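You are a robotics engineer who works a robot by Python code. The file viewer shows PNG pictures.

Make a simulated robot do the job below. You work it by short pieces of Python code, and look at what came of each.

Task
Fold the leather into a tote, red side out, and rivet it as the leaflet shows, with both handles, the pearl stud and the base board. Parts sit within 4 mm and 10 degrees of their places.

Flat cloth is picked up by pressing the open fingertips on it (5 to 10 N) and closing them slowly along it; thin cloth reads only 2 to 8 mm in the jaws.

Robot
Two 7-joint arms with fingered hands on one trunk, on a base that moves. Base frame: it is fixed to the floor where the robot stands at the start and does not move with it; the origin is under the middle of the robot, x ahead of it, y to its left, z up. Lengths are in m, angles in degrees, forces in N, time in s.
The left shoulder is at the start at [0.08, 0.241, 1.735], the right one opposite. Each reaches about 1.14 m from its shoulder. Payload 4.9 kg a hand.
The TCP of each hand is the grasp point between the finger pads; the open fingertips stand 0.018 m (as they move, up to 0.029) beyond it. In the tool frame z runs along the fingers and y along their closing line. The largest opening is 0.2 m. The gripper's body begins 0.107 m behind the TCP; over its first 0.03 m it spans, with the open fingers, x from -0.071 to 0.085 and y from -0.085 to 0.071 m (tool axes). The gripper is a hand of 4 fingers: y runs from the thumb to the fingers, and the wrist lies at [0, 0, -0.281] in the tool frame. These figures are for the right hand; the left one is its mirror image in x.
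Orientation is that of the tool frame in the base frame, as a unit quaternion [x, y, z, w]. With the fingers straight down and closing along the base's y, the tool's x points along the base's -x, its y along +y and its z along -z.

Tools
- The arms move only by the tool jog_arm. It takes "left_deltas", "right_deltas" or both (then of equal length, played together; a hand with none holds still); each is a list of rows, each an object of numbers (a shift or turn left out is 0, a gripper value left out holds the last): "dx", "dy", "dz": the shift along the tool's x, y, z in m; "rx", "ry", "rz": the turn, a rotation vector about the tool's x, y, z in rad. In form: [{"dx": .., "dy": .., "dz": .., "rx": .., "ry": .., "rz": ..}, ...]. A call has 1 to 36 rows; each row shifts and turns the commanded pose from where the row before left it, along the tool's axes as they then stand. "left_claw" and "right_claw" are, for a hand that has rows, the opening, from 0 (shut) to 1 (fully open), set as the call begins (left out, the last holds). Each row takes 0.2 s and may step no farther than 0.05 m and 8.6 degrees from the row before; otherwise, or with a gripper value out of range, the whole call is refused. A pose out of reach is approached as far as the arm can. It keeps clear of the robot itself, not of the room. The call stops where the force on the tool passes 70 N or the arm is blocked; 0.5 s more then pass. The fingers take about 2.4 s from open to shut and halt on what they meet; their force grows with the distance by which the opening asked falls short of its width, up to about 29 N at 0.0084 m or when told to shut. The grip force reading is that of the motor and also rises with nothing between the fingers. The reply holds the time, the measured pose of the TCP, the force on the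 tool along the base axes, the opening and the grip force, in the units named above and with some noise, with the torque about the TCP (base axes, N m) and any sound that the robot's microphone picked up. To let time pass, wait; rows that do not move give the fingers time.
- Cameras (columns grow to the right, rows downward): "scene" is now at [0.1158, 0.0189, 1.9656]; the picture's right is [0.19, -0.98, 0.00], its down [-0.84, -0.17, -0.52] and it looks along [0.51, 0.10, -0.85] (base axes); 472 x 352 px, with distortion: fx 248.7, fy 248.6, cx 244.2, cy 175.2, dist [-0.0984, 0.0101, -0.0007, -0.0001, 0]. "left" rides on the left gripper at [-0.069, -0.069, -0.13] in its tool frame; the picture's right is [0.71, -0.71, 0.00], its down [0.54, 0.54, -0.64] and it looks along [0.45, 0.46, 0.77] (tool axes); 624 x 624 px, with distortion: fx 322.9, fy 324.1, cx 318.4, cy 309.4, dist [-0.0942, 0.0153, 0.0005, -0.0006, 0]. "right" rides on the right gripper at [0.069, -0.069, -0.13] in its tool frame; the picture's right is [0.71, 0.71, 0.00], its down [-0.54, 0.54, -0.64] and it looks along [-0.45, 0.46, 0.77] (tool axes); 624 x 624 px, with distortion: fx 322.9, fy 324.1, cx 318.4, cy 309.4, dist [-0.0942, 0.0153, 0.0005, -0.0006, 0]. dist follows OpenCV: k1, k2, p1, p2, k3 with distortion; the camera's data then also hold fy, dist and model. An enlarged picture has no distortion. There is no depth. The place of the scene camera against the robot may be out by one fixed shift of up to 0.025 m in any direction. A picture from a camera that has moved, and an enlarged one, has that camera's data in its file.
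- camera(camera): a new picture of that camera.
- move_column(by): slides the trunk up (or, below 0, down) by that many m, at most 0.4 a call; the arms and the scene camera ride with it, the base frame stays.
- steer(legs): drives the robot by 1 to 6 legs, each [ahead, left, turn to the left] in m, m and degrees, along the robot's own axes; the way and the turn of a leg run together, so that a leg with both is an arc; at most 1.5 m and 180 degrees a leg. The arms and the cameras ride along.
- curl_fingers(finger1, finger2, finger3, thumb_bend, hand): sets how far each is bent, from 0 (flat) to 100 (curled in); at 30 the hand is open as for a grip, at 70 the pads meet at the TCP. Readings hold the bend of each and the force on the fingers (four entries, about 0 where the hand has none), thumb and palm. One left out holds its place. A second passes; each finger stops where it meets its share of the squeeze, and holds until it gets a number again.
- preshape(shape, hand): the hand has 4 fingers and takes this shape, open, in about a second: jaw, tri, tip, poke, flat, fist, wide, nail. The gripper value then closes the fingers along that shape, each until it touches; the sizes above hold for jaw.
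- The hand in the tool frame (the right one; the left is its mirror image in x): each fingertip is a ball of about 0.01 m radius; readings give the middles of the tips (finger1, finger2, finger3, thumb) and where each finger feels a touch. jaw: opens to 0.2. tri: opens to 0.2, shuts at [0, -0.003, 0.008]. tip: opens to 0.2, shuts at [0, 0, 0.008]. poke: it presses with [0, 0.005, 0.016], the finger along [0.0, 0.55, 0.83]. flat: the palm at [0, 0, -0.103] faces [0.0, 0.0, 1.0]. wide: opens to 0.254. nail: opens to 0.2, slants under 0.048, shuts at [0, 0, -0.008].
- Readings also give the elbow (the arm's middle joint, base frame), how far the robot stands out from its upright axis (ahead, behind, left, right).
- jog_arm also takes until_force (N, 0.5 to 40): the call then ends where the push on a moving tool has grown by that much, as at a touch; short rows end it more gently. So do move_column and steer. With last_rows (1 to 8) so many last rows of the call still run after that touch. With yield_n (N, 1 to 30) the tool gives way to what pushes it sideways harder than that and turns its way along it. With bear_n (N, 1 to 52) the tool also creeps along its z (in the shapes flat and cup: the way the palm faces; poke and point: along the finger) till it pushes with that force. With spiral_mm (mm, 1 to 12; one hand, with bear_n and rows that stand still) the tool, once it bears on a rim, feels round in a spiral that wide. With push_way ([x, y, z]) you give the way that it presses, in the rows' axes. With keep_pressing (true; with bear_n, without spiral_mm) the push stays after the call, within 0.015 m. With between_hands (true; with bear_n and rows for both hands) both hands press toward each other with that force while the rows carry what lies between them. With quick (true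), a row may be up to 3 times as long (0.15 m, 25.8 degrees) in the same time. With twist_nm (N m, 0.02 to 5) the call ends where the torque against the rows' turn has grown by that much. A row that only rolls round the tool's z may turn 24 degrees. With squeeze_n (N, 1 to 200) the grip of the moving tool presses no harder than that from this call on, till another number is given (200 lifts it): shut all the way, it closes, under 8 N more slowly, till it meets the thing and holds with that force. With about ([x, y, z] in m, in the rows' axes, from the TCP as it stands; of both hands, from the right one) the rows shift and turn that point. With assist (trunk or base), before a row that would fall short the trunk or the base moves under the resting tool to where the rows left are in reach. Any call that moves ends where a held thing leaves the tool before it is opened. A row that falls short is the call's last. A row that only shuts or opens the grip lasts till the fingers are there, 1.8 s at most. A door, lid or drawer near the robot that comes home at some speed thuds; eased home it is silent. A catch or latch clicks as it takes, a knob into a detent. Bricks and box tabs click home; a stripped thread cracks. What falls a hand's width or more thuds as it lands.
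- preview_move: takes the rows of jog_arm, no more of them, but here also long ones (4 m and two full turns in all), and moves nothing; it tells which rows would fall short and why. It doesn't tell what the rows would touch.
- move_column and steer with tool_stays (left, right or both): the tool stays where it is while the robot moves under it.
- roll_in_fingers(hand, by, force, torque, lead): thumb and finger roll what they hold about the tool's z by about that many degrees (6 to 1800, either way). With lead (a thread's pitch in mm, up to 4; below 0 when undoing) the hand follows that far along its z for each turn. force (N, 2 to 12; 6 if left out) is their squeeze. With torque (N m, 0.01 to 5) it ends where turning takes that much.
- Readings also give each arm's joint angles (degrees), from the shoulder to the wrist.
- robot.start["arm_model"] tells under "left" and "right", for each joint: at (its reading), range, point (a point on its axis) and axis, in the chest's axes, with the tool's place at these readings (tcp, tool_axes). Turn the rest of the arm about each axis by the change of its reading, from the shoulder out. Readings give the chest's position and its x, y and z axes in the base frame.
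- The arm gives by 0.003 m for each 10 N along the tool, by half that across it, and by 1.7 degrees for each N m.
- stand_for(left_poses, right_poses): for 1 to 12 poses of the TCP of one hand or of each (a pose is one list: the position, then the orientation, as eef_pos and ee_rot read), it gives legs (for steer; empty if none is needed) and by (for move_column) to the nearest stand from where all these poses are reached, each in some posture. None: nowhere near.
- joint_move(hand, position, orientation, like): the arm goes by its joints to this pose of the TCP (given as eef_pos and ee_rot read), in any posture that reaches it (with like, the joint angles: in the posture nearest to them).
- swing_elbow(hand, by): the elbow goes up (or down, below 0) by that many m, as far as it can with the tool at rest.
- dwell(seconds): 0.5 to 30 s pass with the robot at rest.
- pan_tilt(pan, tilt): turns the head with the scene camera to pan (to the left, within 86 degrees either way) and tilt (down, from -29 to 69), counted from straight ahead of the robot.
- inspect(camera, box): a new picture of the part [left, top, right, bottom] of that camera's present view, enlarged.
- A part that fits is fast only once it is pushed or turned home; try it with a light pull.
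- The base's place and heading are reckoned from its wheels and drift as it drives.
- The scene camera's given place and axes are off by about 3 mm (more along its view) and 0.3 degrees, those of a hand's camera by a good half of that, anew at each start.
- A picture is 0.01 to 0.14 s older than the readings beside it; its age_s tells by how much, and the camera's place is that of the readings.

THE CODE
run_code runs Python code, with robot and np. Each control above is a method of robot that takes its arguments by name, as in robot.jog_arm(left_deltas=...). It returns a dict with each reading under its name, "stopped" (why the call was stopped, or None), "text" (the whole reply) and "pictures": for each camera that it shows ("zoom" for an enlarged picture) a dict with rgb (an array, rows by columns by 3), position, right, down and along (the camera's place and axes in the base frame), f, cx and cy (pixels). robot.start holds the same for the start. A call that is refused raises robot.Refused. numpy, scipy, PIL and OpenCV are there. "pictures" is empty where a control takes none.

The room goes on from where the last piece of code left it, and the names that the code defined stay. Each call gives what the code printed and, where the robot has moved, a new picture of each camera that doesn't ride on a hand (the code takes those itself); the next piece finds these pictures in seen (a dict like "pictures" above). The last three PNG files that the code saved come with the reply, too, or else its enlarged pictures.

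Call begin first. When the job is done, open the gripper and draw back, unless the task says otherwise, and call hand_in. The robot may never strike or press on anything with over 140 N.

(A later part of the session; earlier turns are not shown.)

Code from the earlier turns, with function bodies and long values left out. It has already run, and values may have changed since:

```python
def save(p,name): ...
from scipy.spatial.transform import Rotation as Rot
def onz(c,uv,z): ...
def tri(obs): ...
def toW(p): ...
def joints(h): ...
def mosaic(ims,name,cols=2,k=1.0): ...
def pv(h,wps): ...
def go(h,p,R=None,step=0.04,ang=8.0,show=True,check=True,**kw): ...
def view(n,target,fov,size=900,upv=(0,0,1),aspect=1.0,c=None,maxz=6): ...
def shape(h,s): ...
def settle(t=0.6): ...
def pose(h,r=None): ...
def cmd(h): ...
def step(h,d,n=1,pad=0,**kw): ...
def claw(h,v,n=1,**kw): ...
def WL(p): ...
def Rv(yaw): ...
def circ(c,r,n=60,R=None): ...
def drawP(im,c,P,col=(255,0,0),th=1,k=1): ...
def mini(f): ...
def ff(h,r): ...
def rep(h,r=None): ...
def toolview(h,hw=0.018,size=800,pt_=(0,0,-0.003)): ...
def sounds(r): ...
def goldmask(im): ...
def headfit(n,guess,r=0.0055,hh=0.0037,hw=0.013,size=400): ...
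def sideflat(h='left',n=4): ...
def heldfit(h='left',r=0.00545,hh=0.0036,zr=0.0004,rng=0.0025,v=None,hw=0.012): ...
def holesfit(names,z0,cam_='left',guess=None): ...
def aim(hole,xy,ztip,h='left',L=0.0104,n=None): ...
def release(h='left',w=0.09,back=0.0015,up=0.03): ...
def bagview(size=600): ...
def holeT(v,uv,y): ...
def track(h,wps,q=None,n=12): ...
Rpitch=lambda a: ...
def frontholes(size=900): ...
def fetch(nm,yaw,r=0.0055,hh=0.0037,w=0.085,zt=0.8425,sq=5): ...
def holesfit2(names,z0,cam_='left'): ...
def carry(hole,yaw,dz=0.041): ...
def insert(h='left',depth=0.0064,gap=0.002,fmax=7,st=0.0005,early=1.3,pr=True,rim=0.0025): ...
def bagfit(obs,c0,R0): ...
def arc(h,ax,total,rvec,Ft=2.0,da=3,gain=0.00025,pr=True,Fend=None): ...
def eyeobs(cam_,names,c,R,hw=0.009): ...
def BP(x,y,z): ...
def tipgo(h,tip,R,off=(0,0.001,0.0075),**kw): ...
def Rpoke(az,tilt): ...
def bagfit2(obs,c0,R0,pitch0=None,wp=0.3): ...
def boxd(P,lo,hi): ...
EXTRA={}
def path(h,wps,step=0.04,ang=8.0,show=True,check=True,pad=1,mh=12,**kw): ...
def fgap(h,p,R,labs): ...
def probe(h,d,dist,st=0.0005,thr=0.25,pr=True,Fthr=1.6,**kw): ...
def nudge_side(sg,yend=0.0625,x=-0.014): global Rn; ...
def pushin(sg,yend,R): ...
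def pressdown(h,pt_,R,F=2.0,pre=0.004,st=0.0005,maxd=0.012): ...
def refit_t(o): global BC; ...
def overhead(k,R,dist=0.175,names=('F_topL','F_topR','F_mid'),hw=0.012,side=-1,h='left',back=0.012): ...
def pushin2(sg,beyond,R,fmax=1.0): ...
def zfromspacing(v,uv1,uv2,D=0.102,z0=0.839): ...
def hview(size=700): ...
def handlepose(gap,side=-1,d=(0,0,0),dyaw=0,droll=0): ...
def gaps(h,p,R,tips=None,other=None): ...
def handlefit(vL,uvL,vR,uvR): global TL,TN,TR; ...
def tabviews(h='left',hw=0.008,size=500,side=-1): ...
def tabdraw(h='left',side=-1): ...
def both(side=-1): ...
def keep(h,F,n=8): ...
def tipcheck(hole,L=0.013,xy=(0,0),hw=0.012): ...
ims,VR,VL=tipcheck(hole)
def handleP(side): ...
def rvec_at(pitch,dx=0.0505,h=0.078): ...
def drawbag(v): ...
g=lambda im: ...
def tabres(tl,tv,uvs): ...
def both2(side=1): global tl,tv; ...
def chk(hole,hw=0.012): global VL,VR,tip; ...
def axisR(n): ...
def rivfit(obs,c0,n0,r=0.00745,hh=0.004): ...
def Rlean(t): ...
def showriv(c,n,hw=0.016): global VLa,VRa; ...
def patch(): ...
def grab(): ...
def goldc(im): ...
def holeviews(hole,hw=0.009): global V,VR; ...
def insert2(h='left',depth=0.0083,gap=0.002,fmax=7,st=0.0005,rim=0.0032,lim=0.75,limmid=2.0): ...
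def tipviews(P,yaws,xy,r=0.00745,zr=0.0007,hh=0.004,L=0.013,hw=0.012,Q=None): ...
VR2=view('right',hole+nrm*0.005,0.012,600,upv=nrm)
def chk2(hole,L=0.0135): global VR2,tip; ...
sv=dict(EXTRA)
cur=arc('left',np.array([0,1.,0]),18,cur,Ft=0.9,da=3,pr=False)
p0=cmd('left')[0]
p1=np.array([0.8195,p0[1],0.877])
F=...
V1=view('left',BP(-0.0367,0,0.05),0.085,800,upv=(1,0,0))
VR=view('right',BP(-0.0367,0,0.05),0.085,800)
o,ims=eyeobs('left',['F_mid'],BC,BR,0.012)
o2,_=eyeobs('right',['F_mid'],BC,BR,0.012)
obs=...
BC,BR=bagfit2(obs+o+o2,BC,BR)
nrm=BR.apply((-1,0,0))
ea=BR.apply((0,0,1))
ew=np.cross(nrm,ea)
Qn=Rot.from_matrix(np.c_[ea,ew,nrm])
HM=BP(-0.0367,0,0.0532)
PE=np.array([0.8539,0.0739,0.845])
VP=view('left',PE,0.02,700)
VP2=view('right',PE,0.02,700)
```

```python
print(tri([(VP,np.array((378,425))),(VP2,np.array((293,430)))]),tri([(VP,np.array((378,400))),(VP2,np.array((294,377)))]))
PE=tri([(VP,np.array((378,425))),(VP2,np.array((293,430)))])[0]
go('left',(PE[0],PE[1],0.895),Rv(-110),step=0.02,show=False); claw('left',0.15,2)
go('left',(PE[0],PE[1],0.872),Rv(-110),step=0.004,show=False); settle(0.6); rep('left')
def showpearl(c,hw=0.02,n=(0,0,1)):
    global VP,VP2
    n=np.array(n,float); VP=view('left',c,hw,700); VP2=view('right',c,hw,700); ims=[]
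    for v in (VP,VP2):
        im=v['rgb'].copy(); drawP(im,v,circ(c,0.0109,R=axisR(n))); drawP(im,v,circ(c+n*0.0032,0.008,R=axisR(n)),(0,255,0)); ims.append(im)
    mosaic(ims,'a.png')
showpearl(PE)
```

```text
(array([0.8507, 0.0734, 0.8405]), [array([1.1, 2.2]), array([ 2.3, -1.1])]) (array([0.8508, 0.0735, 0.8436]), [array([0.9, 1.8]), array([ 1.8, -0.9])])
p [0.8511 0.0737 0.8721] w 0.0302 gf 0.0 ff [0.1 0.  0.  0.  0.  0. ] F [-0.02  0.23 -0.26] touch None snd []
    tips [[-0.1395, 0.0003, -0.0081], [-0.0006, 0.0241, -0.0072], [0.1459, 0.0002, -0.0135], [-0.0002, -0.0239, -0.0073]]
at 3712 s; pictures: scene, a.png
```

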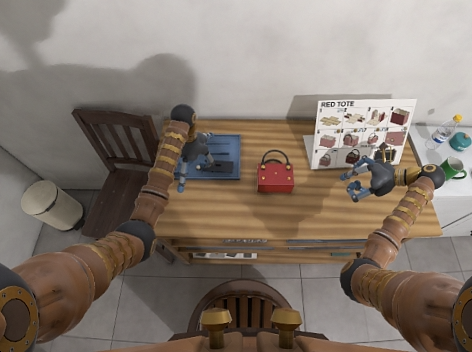

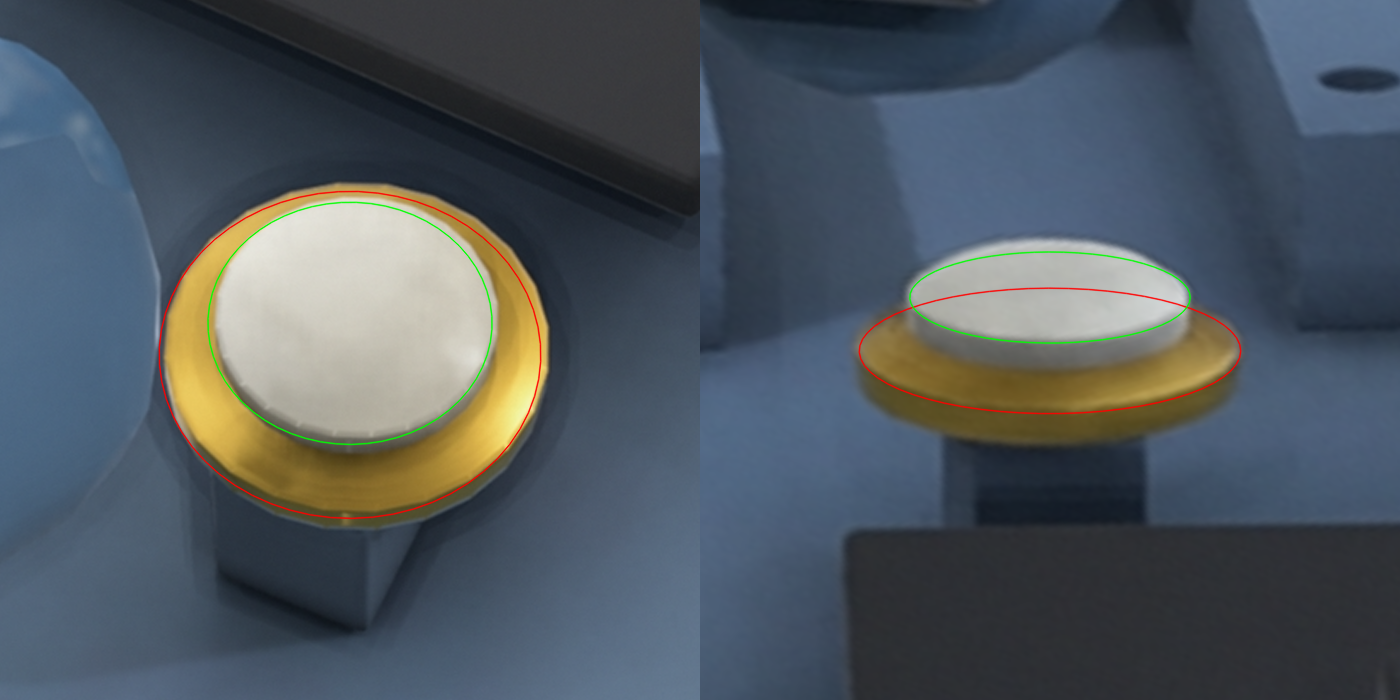

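```python
PE=onz(VP,(356,348),0.8405); print(PE)
claw('left',0.112,2)
q=PE+Rv(-110).apply((0.0002,0,0)); p0=cmd('left')[0]
step('left',np.array([q[0],q[1],0.852])-p0,5); r=step('left',(0,0,0.8419-0.852),5,2); rep('left',r)
assert ff('left',r).sum()<1.0
i0=toolview('left',0.018,500,(0,0,0.002))['rgb']
claw('left',0.0,3,squeeze_n=5); rep('left')
i1=toolview('left',0.018,500,(0,0,0.002))['rgb']
step('left',(0,0,0.0035),5,2); r=rep('left')
i2=toolview('left',0.018,500,(0,0,0.002))['rgb']; i3=view('right',PE+[0,0,0.003],0.02,500)['rgb']
mosaic([i0,i1,i2,i3],'a.png')
```

```text
[0.8504 0.0732 0.8405]
p [0.8509 0.0737 0.8419] w 0.0231 gf 0.2 ff [0.1 0.  0.  0.1 0.  0.1] F [-0.21 -0.27  0.34] touch None snd []
    tips [[-0.1446, 0.0002, -0.0129], [0.0001, 0.021, -0.009], [0.147, 0.0001, -0.0124], [-0.0002, -0.0214, -0.0086]]
p [0.8509 0.0737 0.8419] w 0.0139 gf 4.7 ff [0. 5. 0. 0. 5. 0.] F [0.03 0.04 0.17] touch [None, [-0.0024, 0.0117, 0.0008], None, [0.0015, -0.0096, 0.0009]] snd []
    tips [[-0.1211, 0.0004, 0.0026], [-0.0005, 0.0181, -0.0072], [0.1194, 0.0006, 0.0047], [-0.0003, -0.0158, -0.008]]
p [0.851  0.0737 0.8454] w 0.0139 gf 4.9 ff [0.1 5.1 0.2 0.1 5.  0. ] F [ 0.14 -0.26  0.04] touch [None, [-0.0007, 0.0121, 0.0018], None, [0.0008, -0.01, 0.0009]] snd []
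    tips [[-0.1211, 0.0004, 0.0026], [-0.0005, 0.0181, -0.0072], [0.1194, 0.0006, 0.0047], [-0.0003, -0.0158, -0.008]]
at 3721 s; pictures: scene, a.png
```

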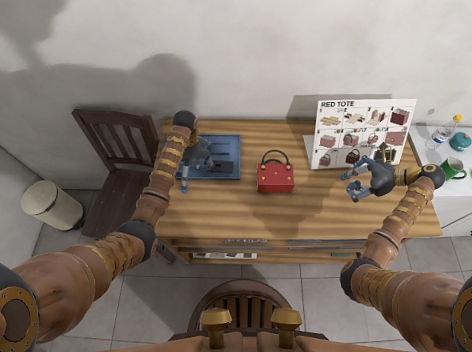

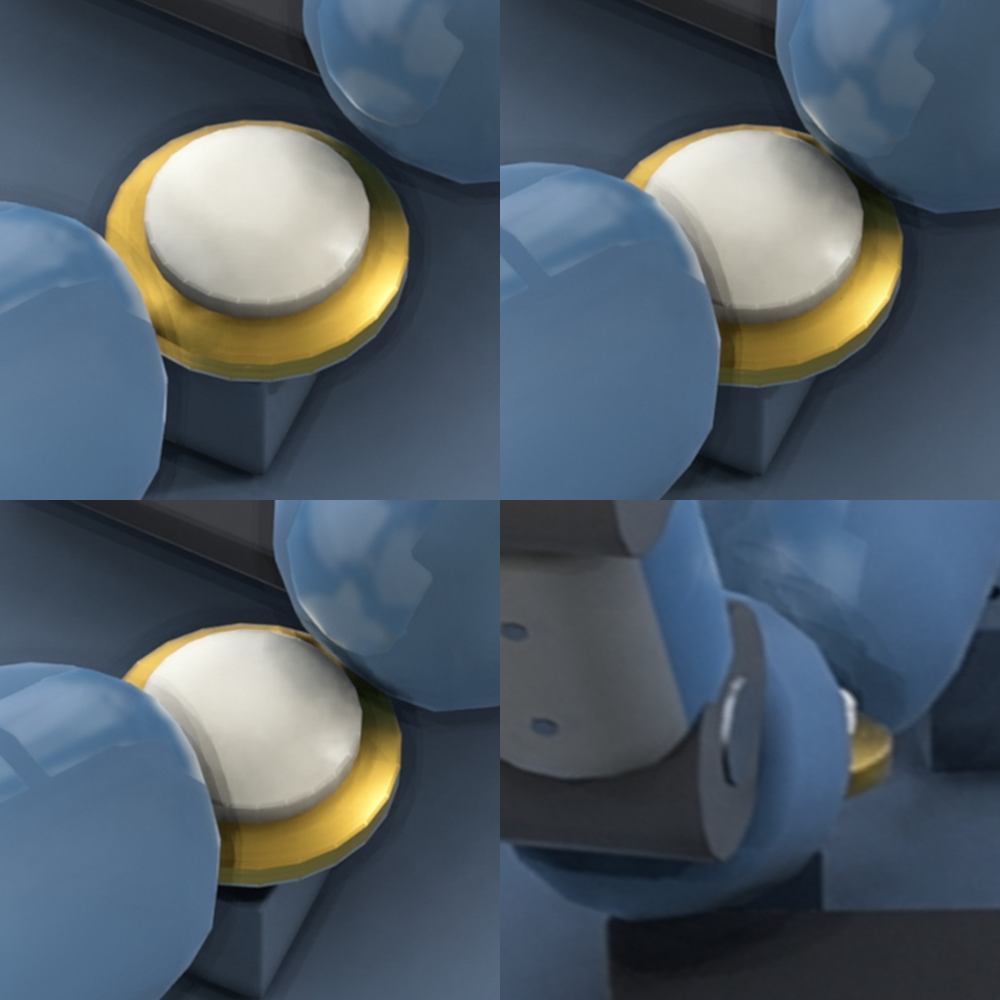

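```python
sideflat(); step('left',(0,0,0.009),8,2); r=rep('left'); assert ff('left',r)[1]>3
i0=toolview('left',0.018,600,(0,0,0.002))['rgb']
p,R=cmd('left')
go('left',(p[0],p[1],0.95),R,step=0.01,show=False)
xy,out=heldfit(r=0.0109,hh=0.002,zr=0.0014,hw=0.018); print(xy)
go('left',(0.80,-0.22,0.96),Qn*Rv(-110),step=0.012,show=False)
TV,ims=tipviews((0.795,-0.25,0.96),(-140,-45),xy,r=0.0109,zr=0.0014,hh=0.0021,L=0.008,hw=0.014); rep('left')
mosaic([i0,out]+ims,'a.png')
```

```text
bend [9.0, 72.0, 10.0, 62.0] [0.1 5.2 0.  0.  5.2 0. ]
p [0.8511 0.0738 0.8544] w 0.1253 gf 5.2 ff [0.  5.2 0.  0.1 5.2 0. ] F [ 0.05  0.19 -0.27] touch [None, [-0.0025, 0.0121, 0.0023], None, [0.0013, -0.0106, 0.0005]] snd []
    tips [[-0.1391, -0.0004, -0.0099], [-0.0005, 0.0181, -0.0072], [0.1394, 0.0006, -0.0094], [-0.0003, -0.0158, -0.008]]
[0.0001 0.0003]
[ 0.266  0.22  -0.114]
[-0.243  0.248 -0.112]
p [ 0.7955 -0.2488  0.9603] w 0.1253 gf 4.8 ff [0.  5.2 0.  0.  5.3 0. ] F [-0.02  0.03  0.27] touch [None, [-0.0015, 0.0119, 0.0016], None, [-0.0001, -0.0096, 0.0013]] snd []
    tips [[-0.1391, -0.0004, -0.0099], [-0.0005, 0.0181, -0.0072], [0.1394, 0.0006, -0.0094], [-0.0003, -0.0158, -0.008]]
at 3742 s; pictures: scene, a.png
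```

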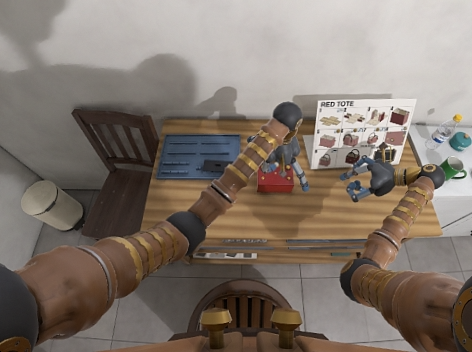

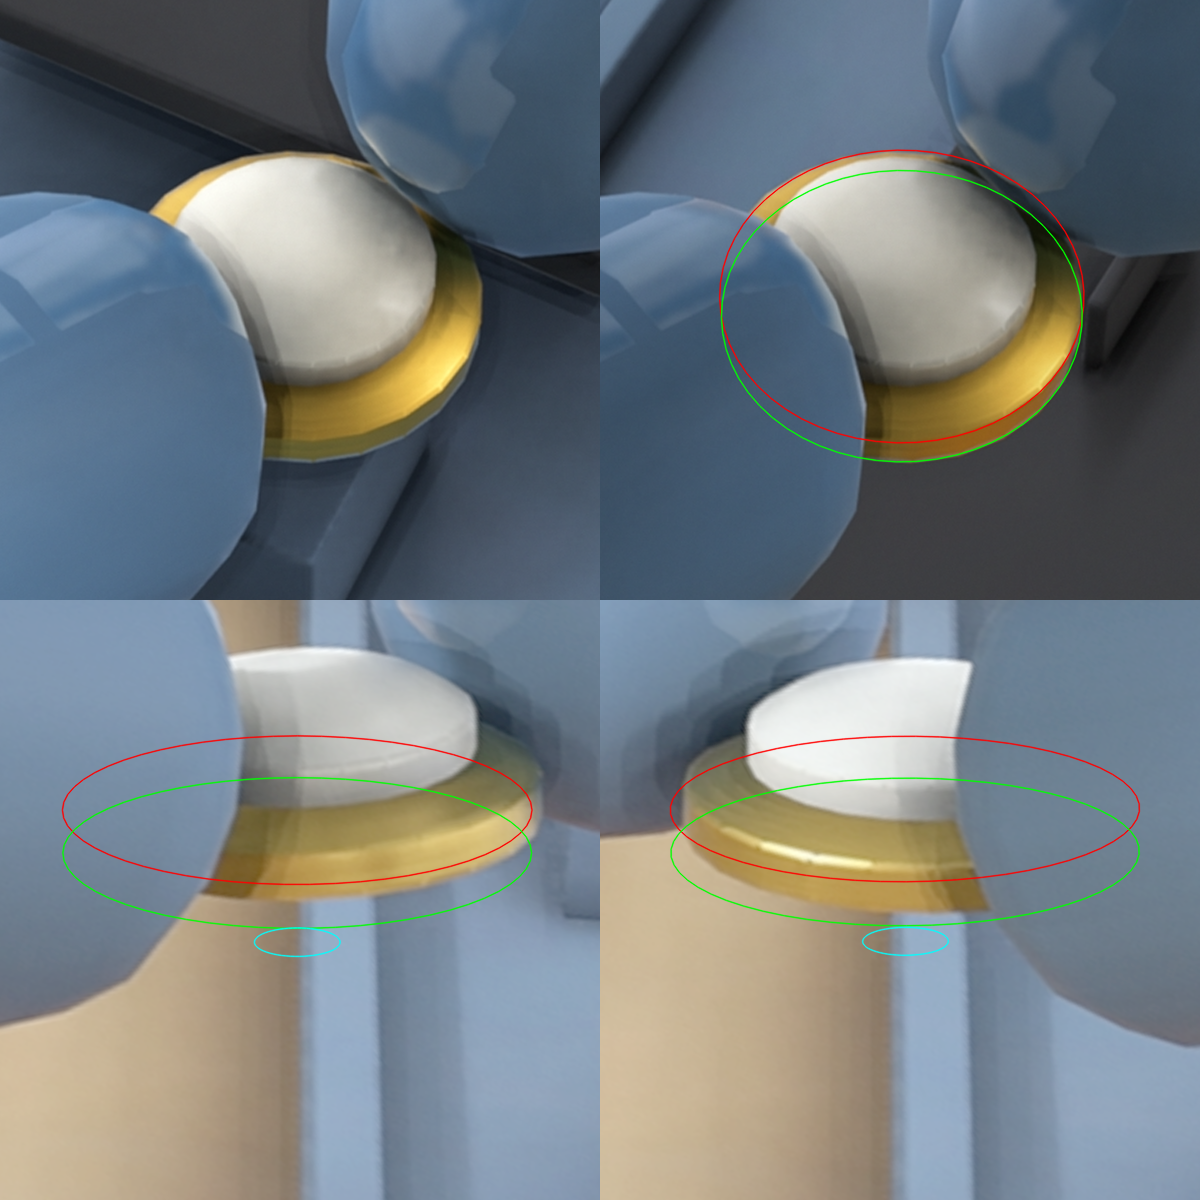

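```python
print(joints('left')); P_=(0.83,-0.22,1.035)
print(pv('left',[(P_,Qn*Rv(-45)),(P_,Qn*Rv(-140))]).split('\n')[0])
TV,ims=tipviews(P_,(-45,-140),xy,r=0.0109,zr=0.0014,hh=0.0021,L=0.008,hw=0.014); rep('left')
mosaic(ims,'a.png')
```

```text
[ -19.8   25.6  -21.6   83.5    6.9 -103.8   -4.6]
every row is in reach
[-0.291  0.24  -0.04 ]
[ 0.264  0.269 -0.04 ]
p [ 0.8299 -0.2196  1.0348] w 0.1253 gf 5.9 ff [0.  5.2 0.  0.  5.2 0. ] F [ 0.   -0.3  -0.15] touch [None, [-0.0012, 0.0119, 0.0021], None, [0.0009, -0.0101, 0.0007]] snd []
    tips [[-0.1391, -0.0004, -0.0099], [-0.0005, 0.0181, -0.0072], [0.1394, 0.0006, -0.0094], [-0.0003, -0.0158, -0.008]]
at 3748 s; pictures: scene, a.png
```

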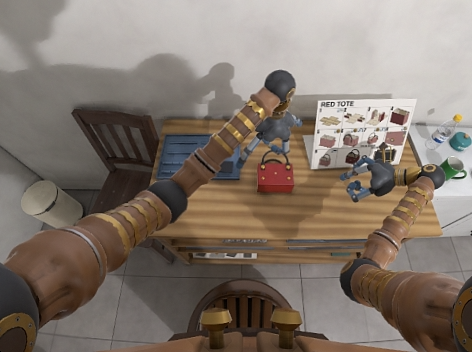

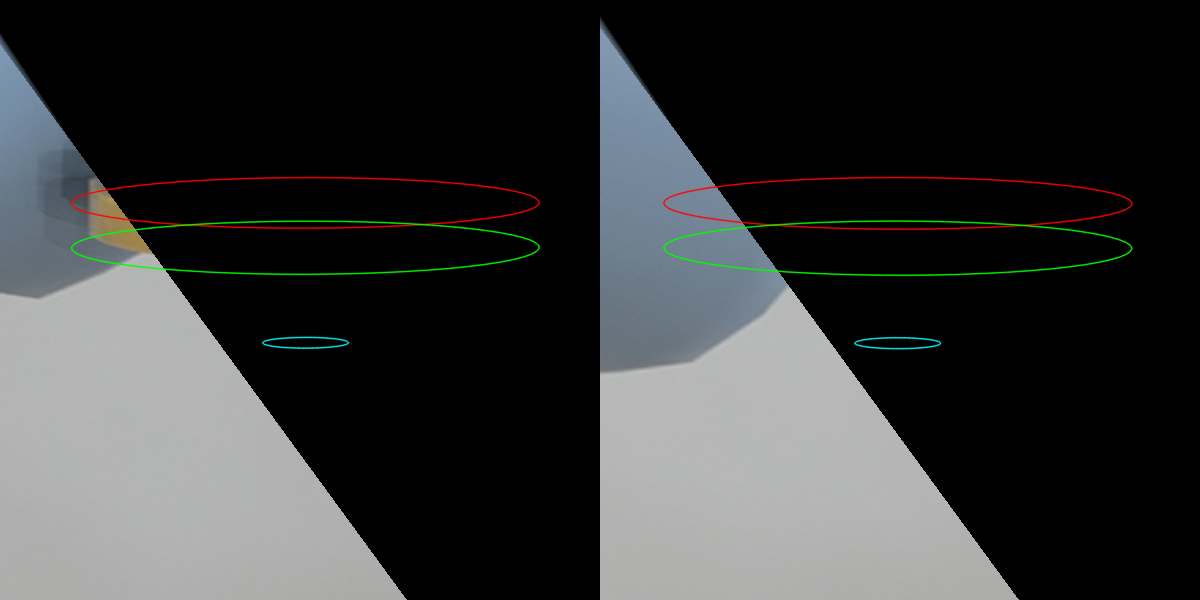

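```python
P_=(0.79,-0.22,1.03)
TV,ims=tipviews(P_,(-140,-45),xy,r=0.0109,zr=0.0014,hh=0.0021,L=0.008,hw=0.014); rep('left'); print(joints('left'))
mosaic(ims,'a.png')
```

```text
[ 0.289  0.239 -0.043]
[-0.262  0.267 -0.042]
p [ 0.7902 -0.221   1.0303] w 0.1253 gf 5.8 ff [0.1 5.1 0.  0.1 5.1 0. ] F [-0.26  0.13 -0.2 ] touch [None, [-0.0013, 0.0122, 0.0016], None, [0.0003, -0.0102, 0.001]] snd []
    tips [[-0.1391, -0.0004, -0.0099], [-0.0005, 0.0181, -0.0072], [0.1394, 0.0006, -0.0094], [-0.0003, -0.0158, -0.008]]
[ -17.1   26.   -21.6   93.3    7.6 -113.7   -6. ]
at 3754 s; pictures: scene, a.png
```

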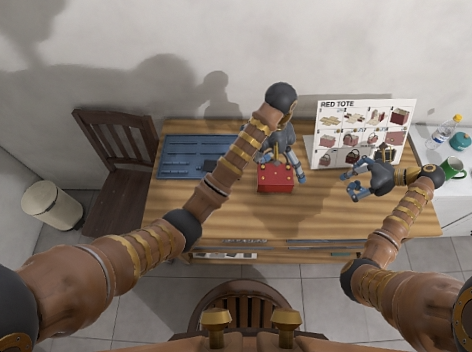

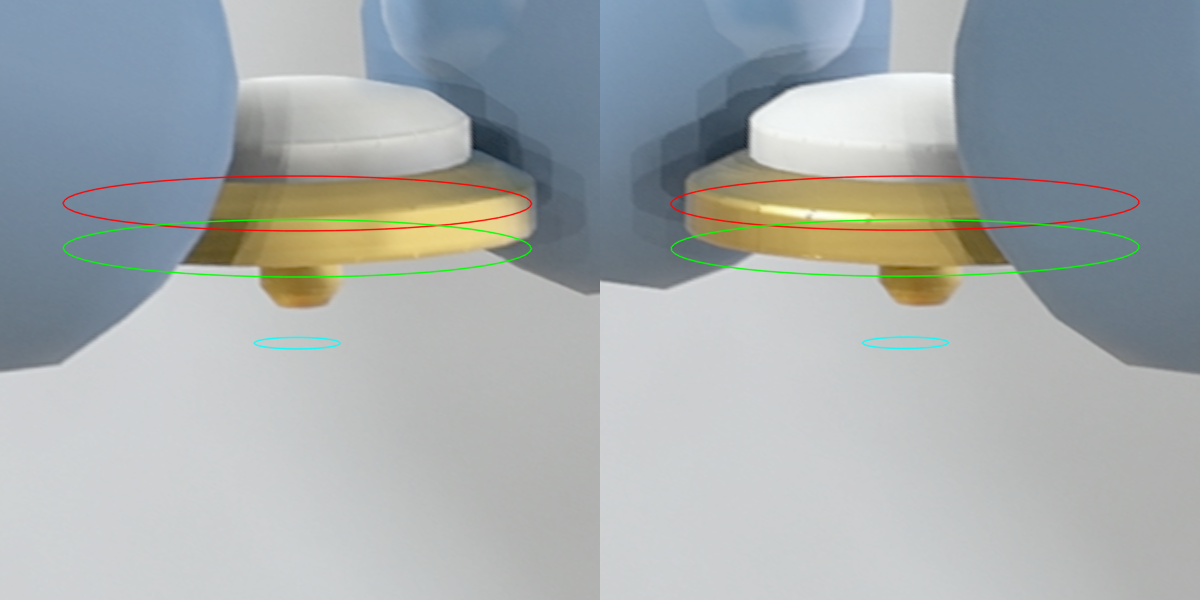

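```python
Ri=Qn*Rv(-45); LP=0.0064; xy=np.array([0.0001,0.0004])
go('left',HM+nrm*0.045,Ri,step=0.012,show=False)
go('left',HM+nrm*(0.017+LP)-Ri.apply((xy[0],xy[1],0)),Ri,step=0.004,show=False); settle(0.8); rep('left')
oL,iL=eyeobs('left',['F_mid'],BC,BR,0.009); oR,iR=eyeobs('right',['F_mid'],BC,BR,0.009); print(len(oL),len(oR))
def pearlchk(hole):
    global VL,VR2
    p,R=pose('left'); c=p+R.apply((xy[0],xy[1],0.0014)); print('tip-hole',np.round(Qn.inv().apply(p+R.apply((xy[0],xy[1],LP))-hole)*1000,2))
    mid=(c+hole)/2; VL=view('left',mid,0.02,800,upv=nrm); VR2=view('right',mid,0.02,800,upv=nrm); ims=[]
    for v in (VL,VR2):
        im=(255*(v['rgb']/255.)**0.8).astype(np.uint8); drawP(im,v,circ(c,0.0109,R=Qn),(0,0,255)); drawP(im,v,circ(c-nrm*0.0021,0.0109,R=Qn),(0,0,255)); drawP(im,v,circ(hole,0.0038,R=Qn),(0,255,0)); ims.append(im)
    mosaic(ims,'m.png')
if oL and oR:
    HM2,e=tri([(v,uv) for v,k,uv in oL+oR]); print(HM2,e); HM=HM2
pearlchk(HM)
```

```text
p [ 0.7907 -0.2514  0.9258] w 0.1253 gf 5.2 ff [0.1 5.2 0.1 0.  5.1 0. ] F [-0.17 -0.02 -0.11] touch [None, [-0.0004, 0.0128, 0.0012], None, [0.0014, -0.0107, 0.0007]] snd []
    tips [[-0.1391, -0.0004, -0.0099], [-0.0005, 0.0181, -0.0072], [0.1394, 0.0006, -0.0094], [-0.0003, -0.0158, -0.008]]
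0 1
tip-hole [-0.34  0.   16.89]
at 3760 s; pictures: scene, m.png
```

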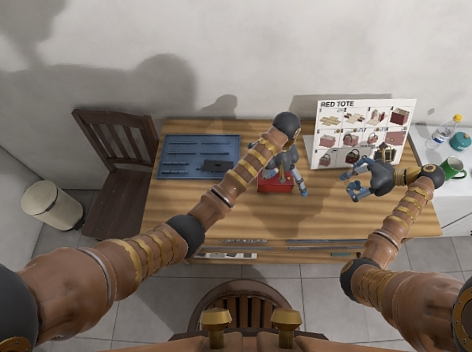

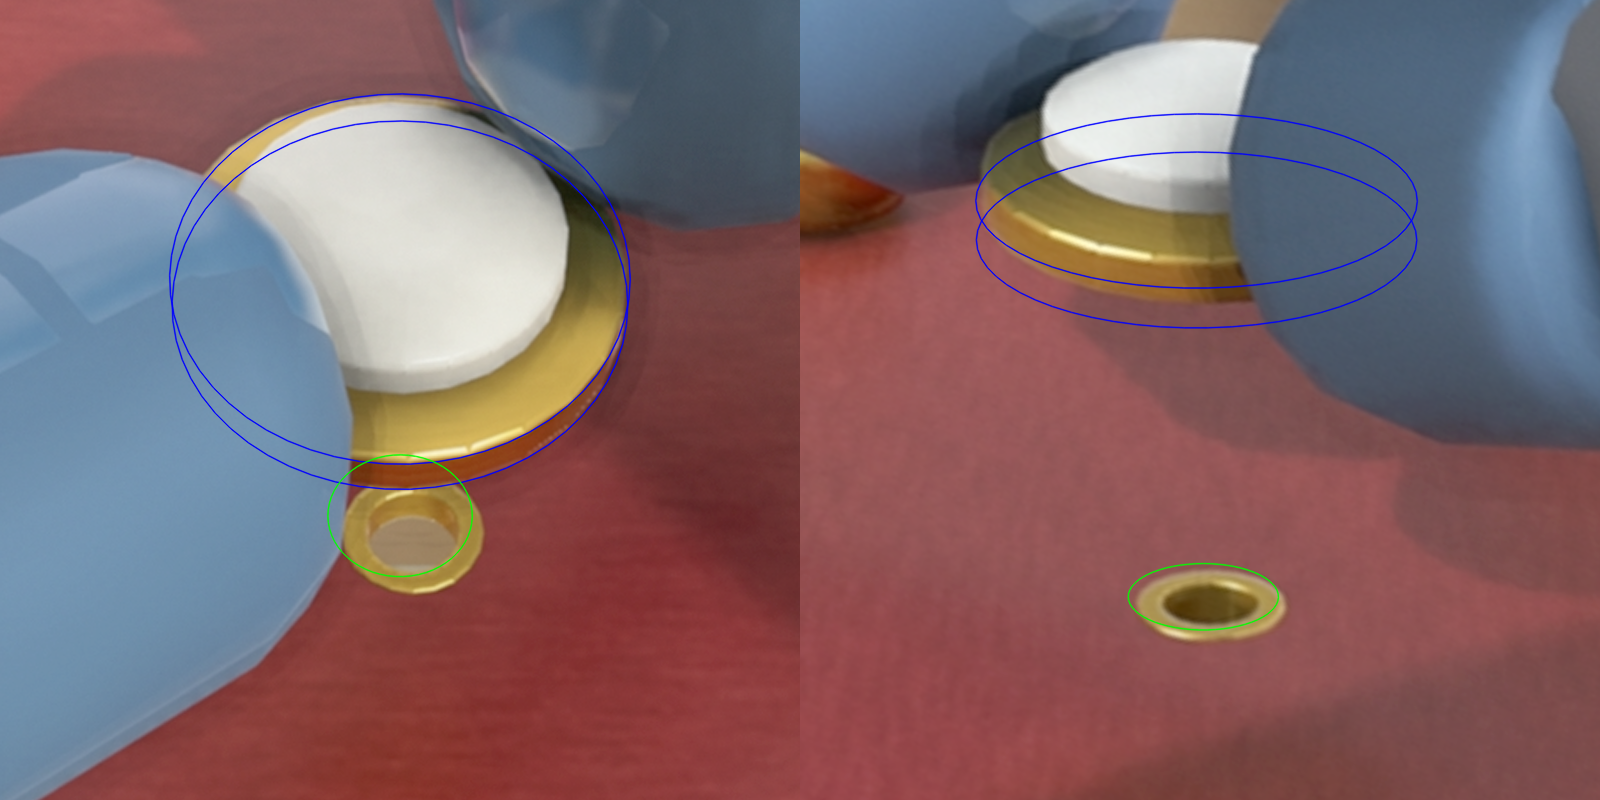

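```python
step('left',ea*0.00045-ew*0.0007-nrm*0.002,2,1); step('left',-nrm*0.002,2,3); settle(0.6)
HM=HM+ea*0.0001-ew*0.00065-nrm*0.0016
pearlchk(HM)
```

```text
tip-hole [-0.23 -0.16 14.51]
at 3762 s; pictures: scene, m.png
```

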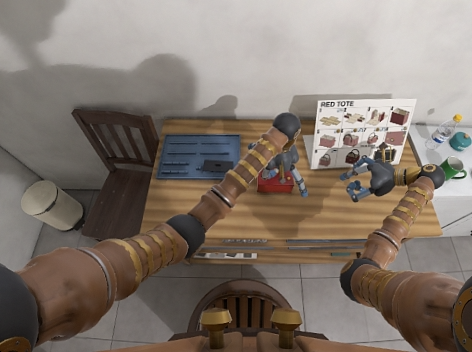

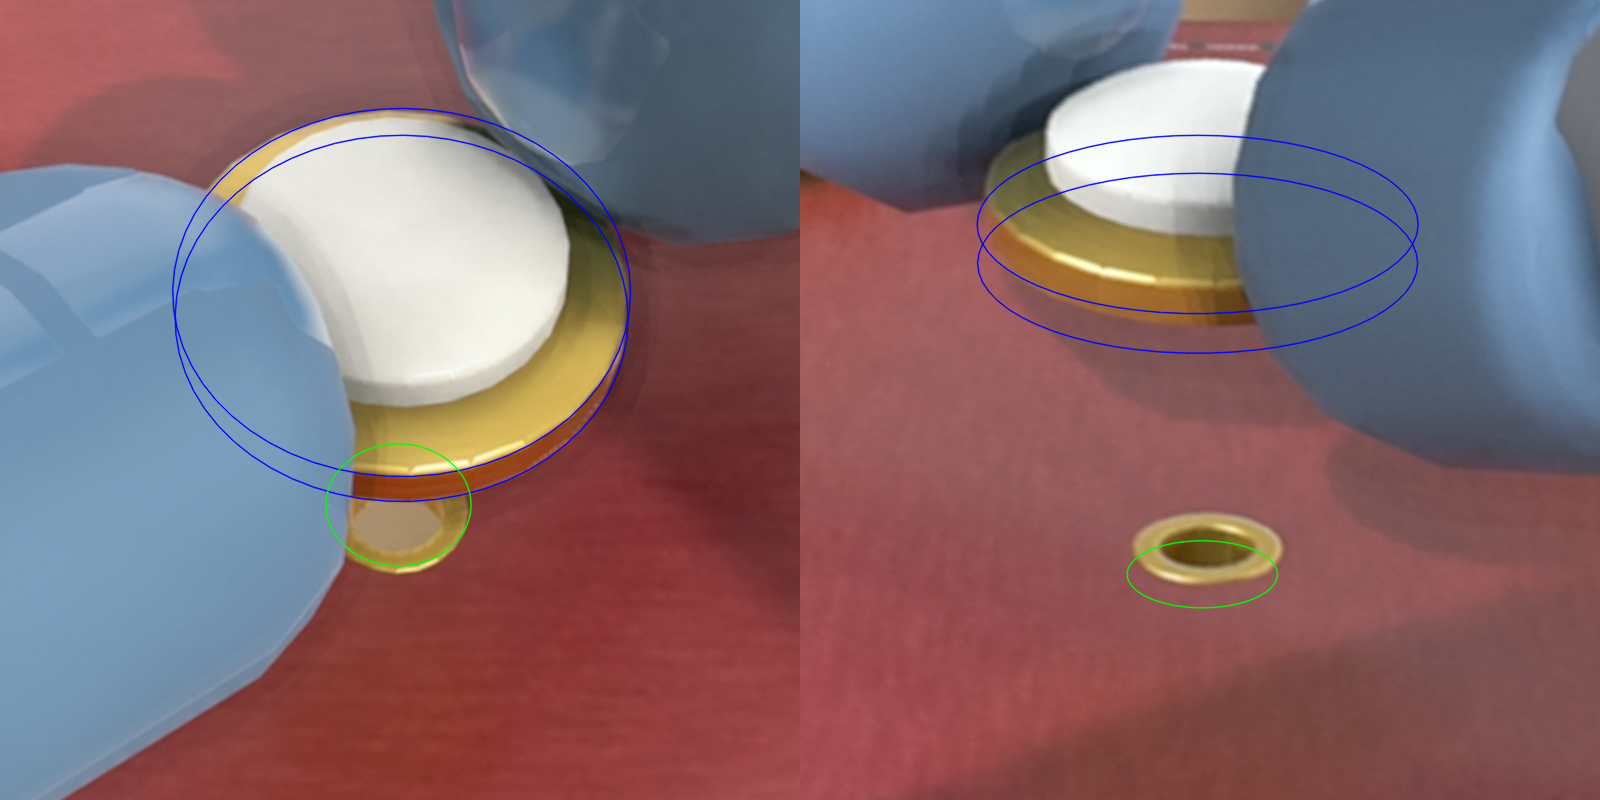

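```python
FA=view('left',BP(-0.0404,-0.051,0.0292),0.01,500,upv=ea)
step('left',ea*0.00015+ew*0.0001-nrm*0.012,8,3); settle(0.6)
FB=view('left',BP(-0.0404,-0.051,0.0292),0.01,500,upv=ea)
pearlchk(HM); mosaic([FA['rgb'],FB['rgb']],'b.png')
```

```text
tip-hole [0.02 0.13 2.41]
at 3765 s; pictures: scene, m.png, b.png
```

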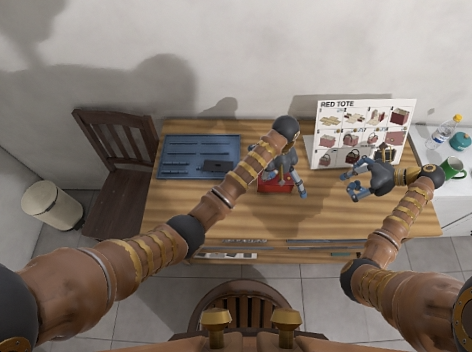

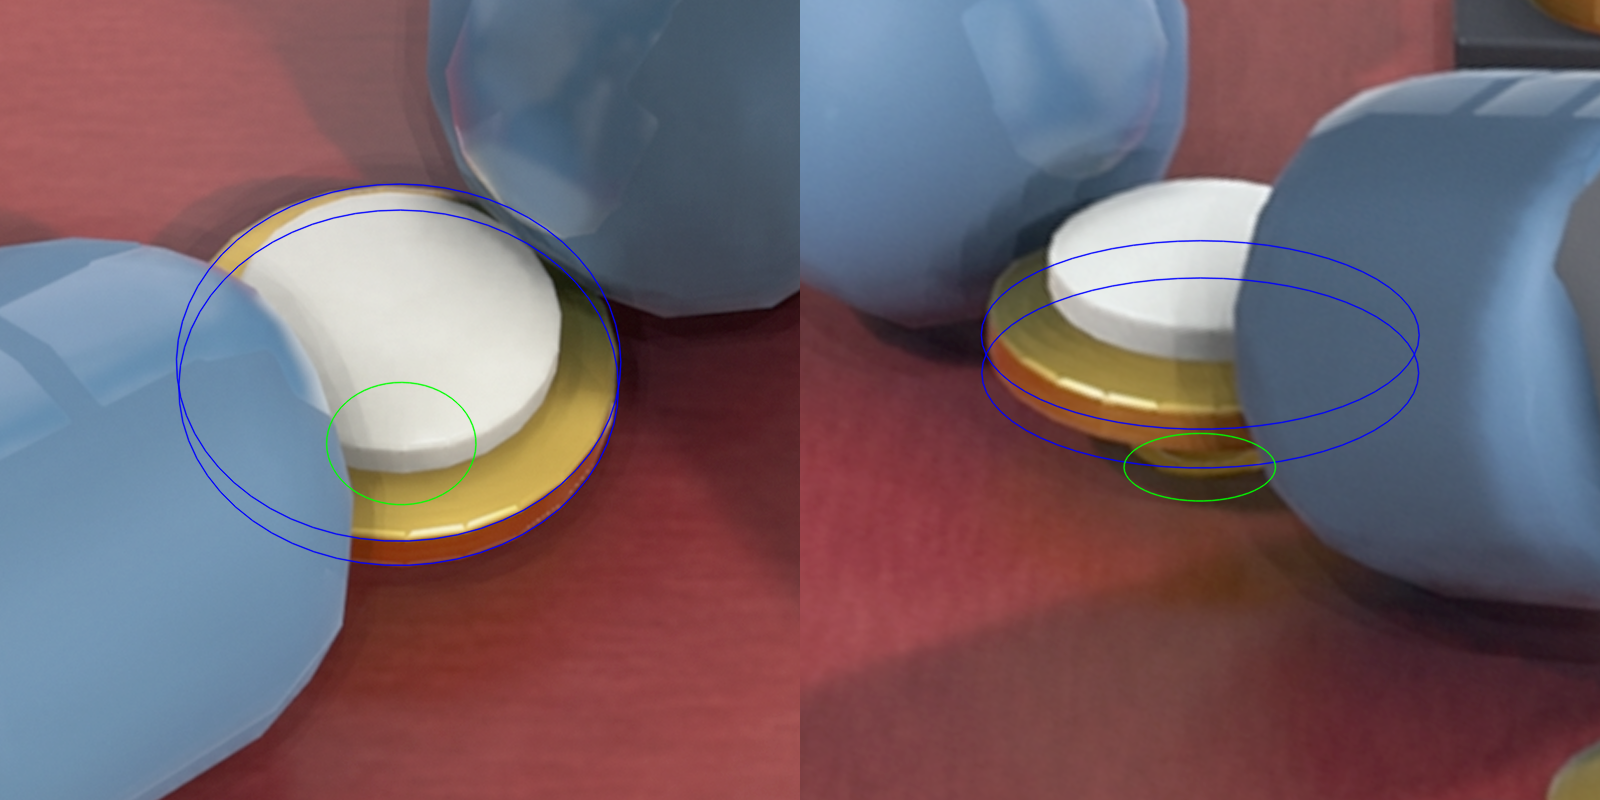

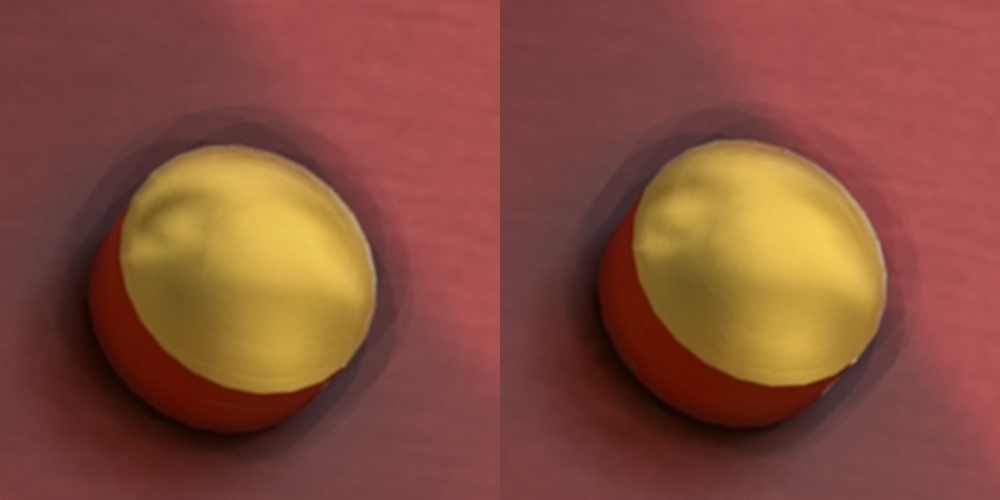

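```python
step('left',-ew*0.0002-nrm*0.0005,1,2)
res=insert2(depth=0.0031,gap=0.0014,rim=0.0008,lim=0.9,limmid=2.5,st=0.0004); print(res); rep('left')
pearlchk(HM)
```

```text
in 2.2 F [0.  0.3 0.3] ff [0.  4.8 0.1 0.  4.8 0. ] []
in 3.8 F [ 0.3 -0.1  1.4] ff [0.  5.6 0.1 0.  5.4 0. ] []
in 4.2 F [-0.  -0.3  1.1] ff [0.1 5.6 0.  0.1 5.4 0.1] []
in 4.6 F [-0.1 -0.1  2.4] ff [0.1 6.1 0.  0.1 5.9 0. ] []
in 5.0 F [-0.2 -0.   2.8] ff [0.  6.6 0.  0.  6.4 0. ] ['heard: snap']
('sound', 0.005000000000000002, ['heard: snap'])
p [ 0.7931 -0.2515  0.9031] w 0.1253 gf 6.6 ff [0.  6.7 0.  0.  6.4 0. ] F [-0.25 -1.    3.04] touch [None, [-0.0015, 0.0105, 0.0018], None, [0.0005, -0.0104, 0.0003]] snd []
    tips [[-0.1391, -0.0004, -0.0099], [-0.0005, 0.0181, -0.0072], [0.1394, 0.0006, -0.0094], [-0.0003, -0.0158, -0.008]]
tip-hole [ 0.54 -0.22 -3.21]
at 3785 s; pictures: scene, m.png
```

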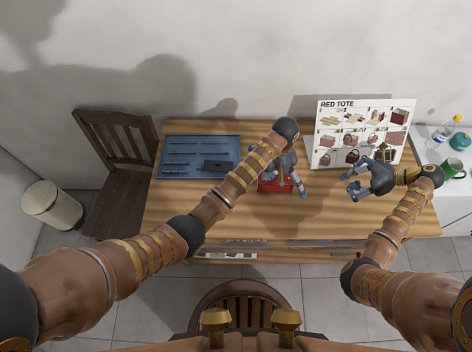

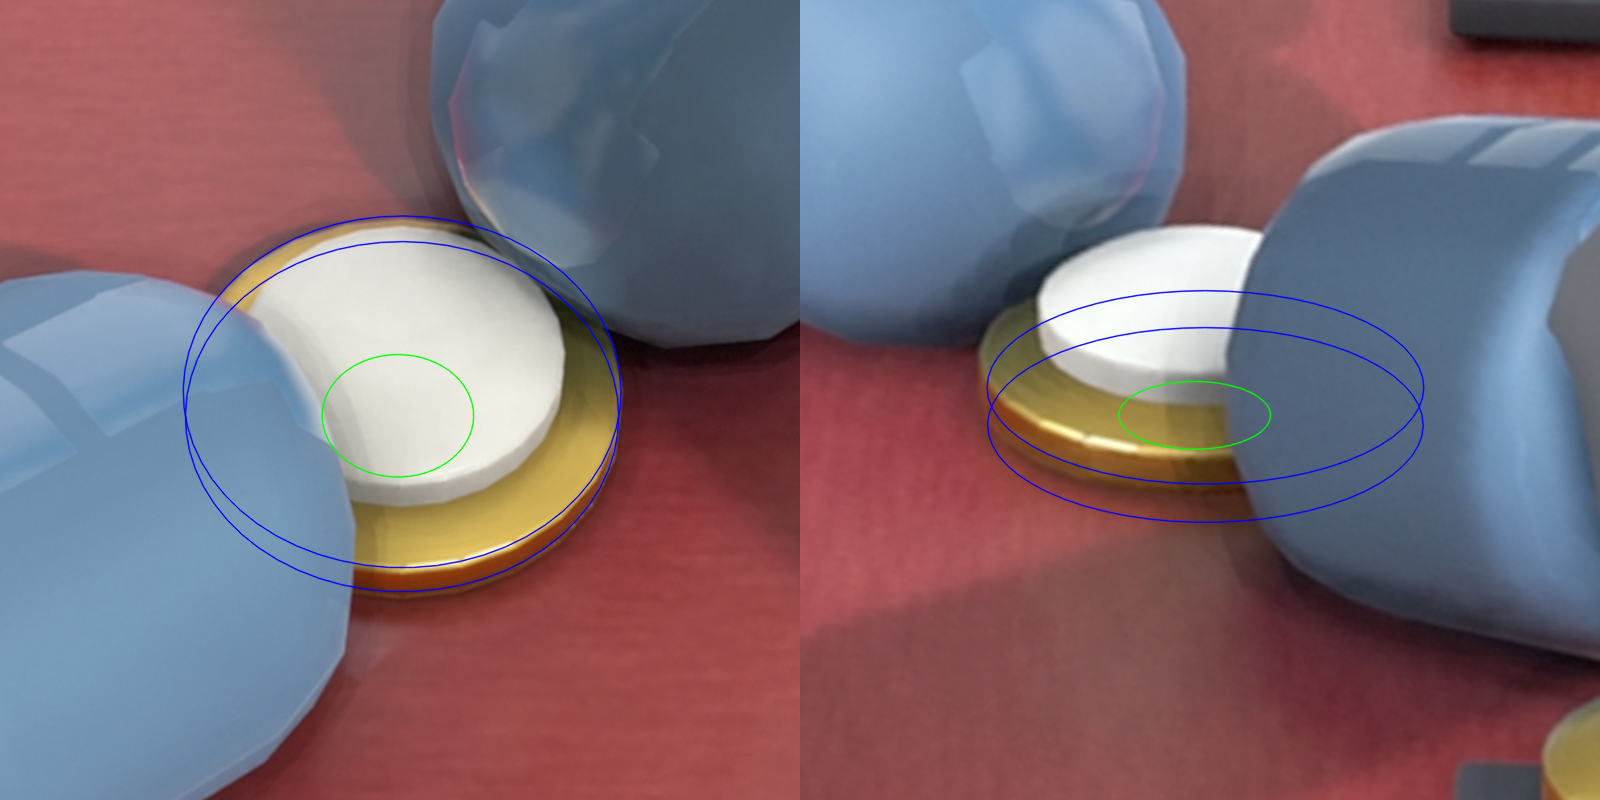

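```python
release(w=0.15,back=0.002,up=0.045); rep('left'); settle(0.5)
V1=view('left',BP(-0.0367,0,0.05),0.085,700,upv=(1,0,0)); VR=view('right',BP(-0.0367,0,0.05),0.085,700)
mosaic([V1['rgb'],VR['rgb']],'a.png')
BD=np.array([0.860,-0.012,0.838])
go('left',(0.88,-0.03,0.95),Rv(-45),show=False); go('left',(0.93,-0.012,0.905),Rv(-45),step=0.02,show=False); settle(0.6)
B1=view('left',BD,0.085,1000,upv=(1,0,0)); B1z=view('left',BD+[0,0,0.005],0.022,600,upv=(0,0,1)); B2=view('right',BD,0.05,600)
go('left',(0.97,-0.012,0.875),Rv(-45),step=0.02,show=False); settle(0.6)
B3z=view('left',BD+[0,0,0.005],0.022,600,upv=(0,0,1))
save(B1,'b.png'); mosaic([(255*(v['rgb']/255.)**0.55).astype(np.uint8) for v in (B1z,B3z,B2)],'c.png',cols=3)
print(B1z['position']-BD,B3z['position']-BD)
```

```text
p [ 0.79   -0.2513  0.9501] w 0.0303 gf 0.1 ff [0.  0.1 0.1 0.  0.1 0. ] F [-0.03  0.25  0.14] touch None snd []
    tips [[-0.146, 0.0004, -0.0133], [0.0005, 0.0248, -0.0071], [0.1444, -0.0002, -0.0123], [-0.0003, -0.0247, -0.0079]]
[-0.0279 -0.0023  0.1973] [ 0.0125 -0.0012  0.1671]
at 3796 s; pictures: scene, a.png, b.png, c.png
```

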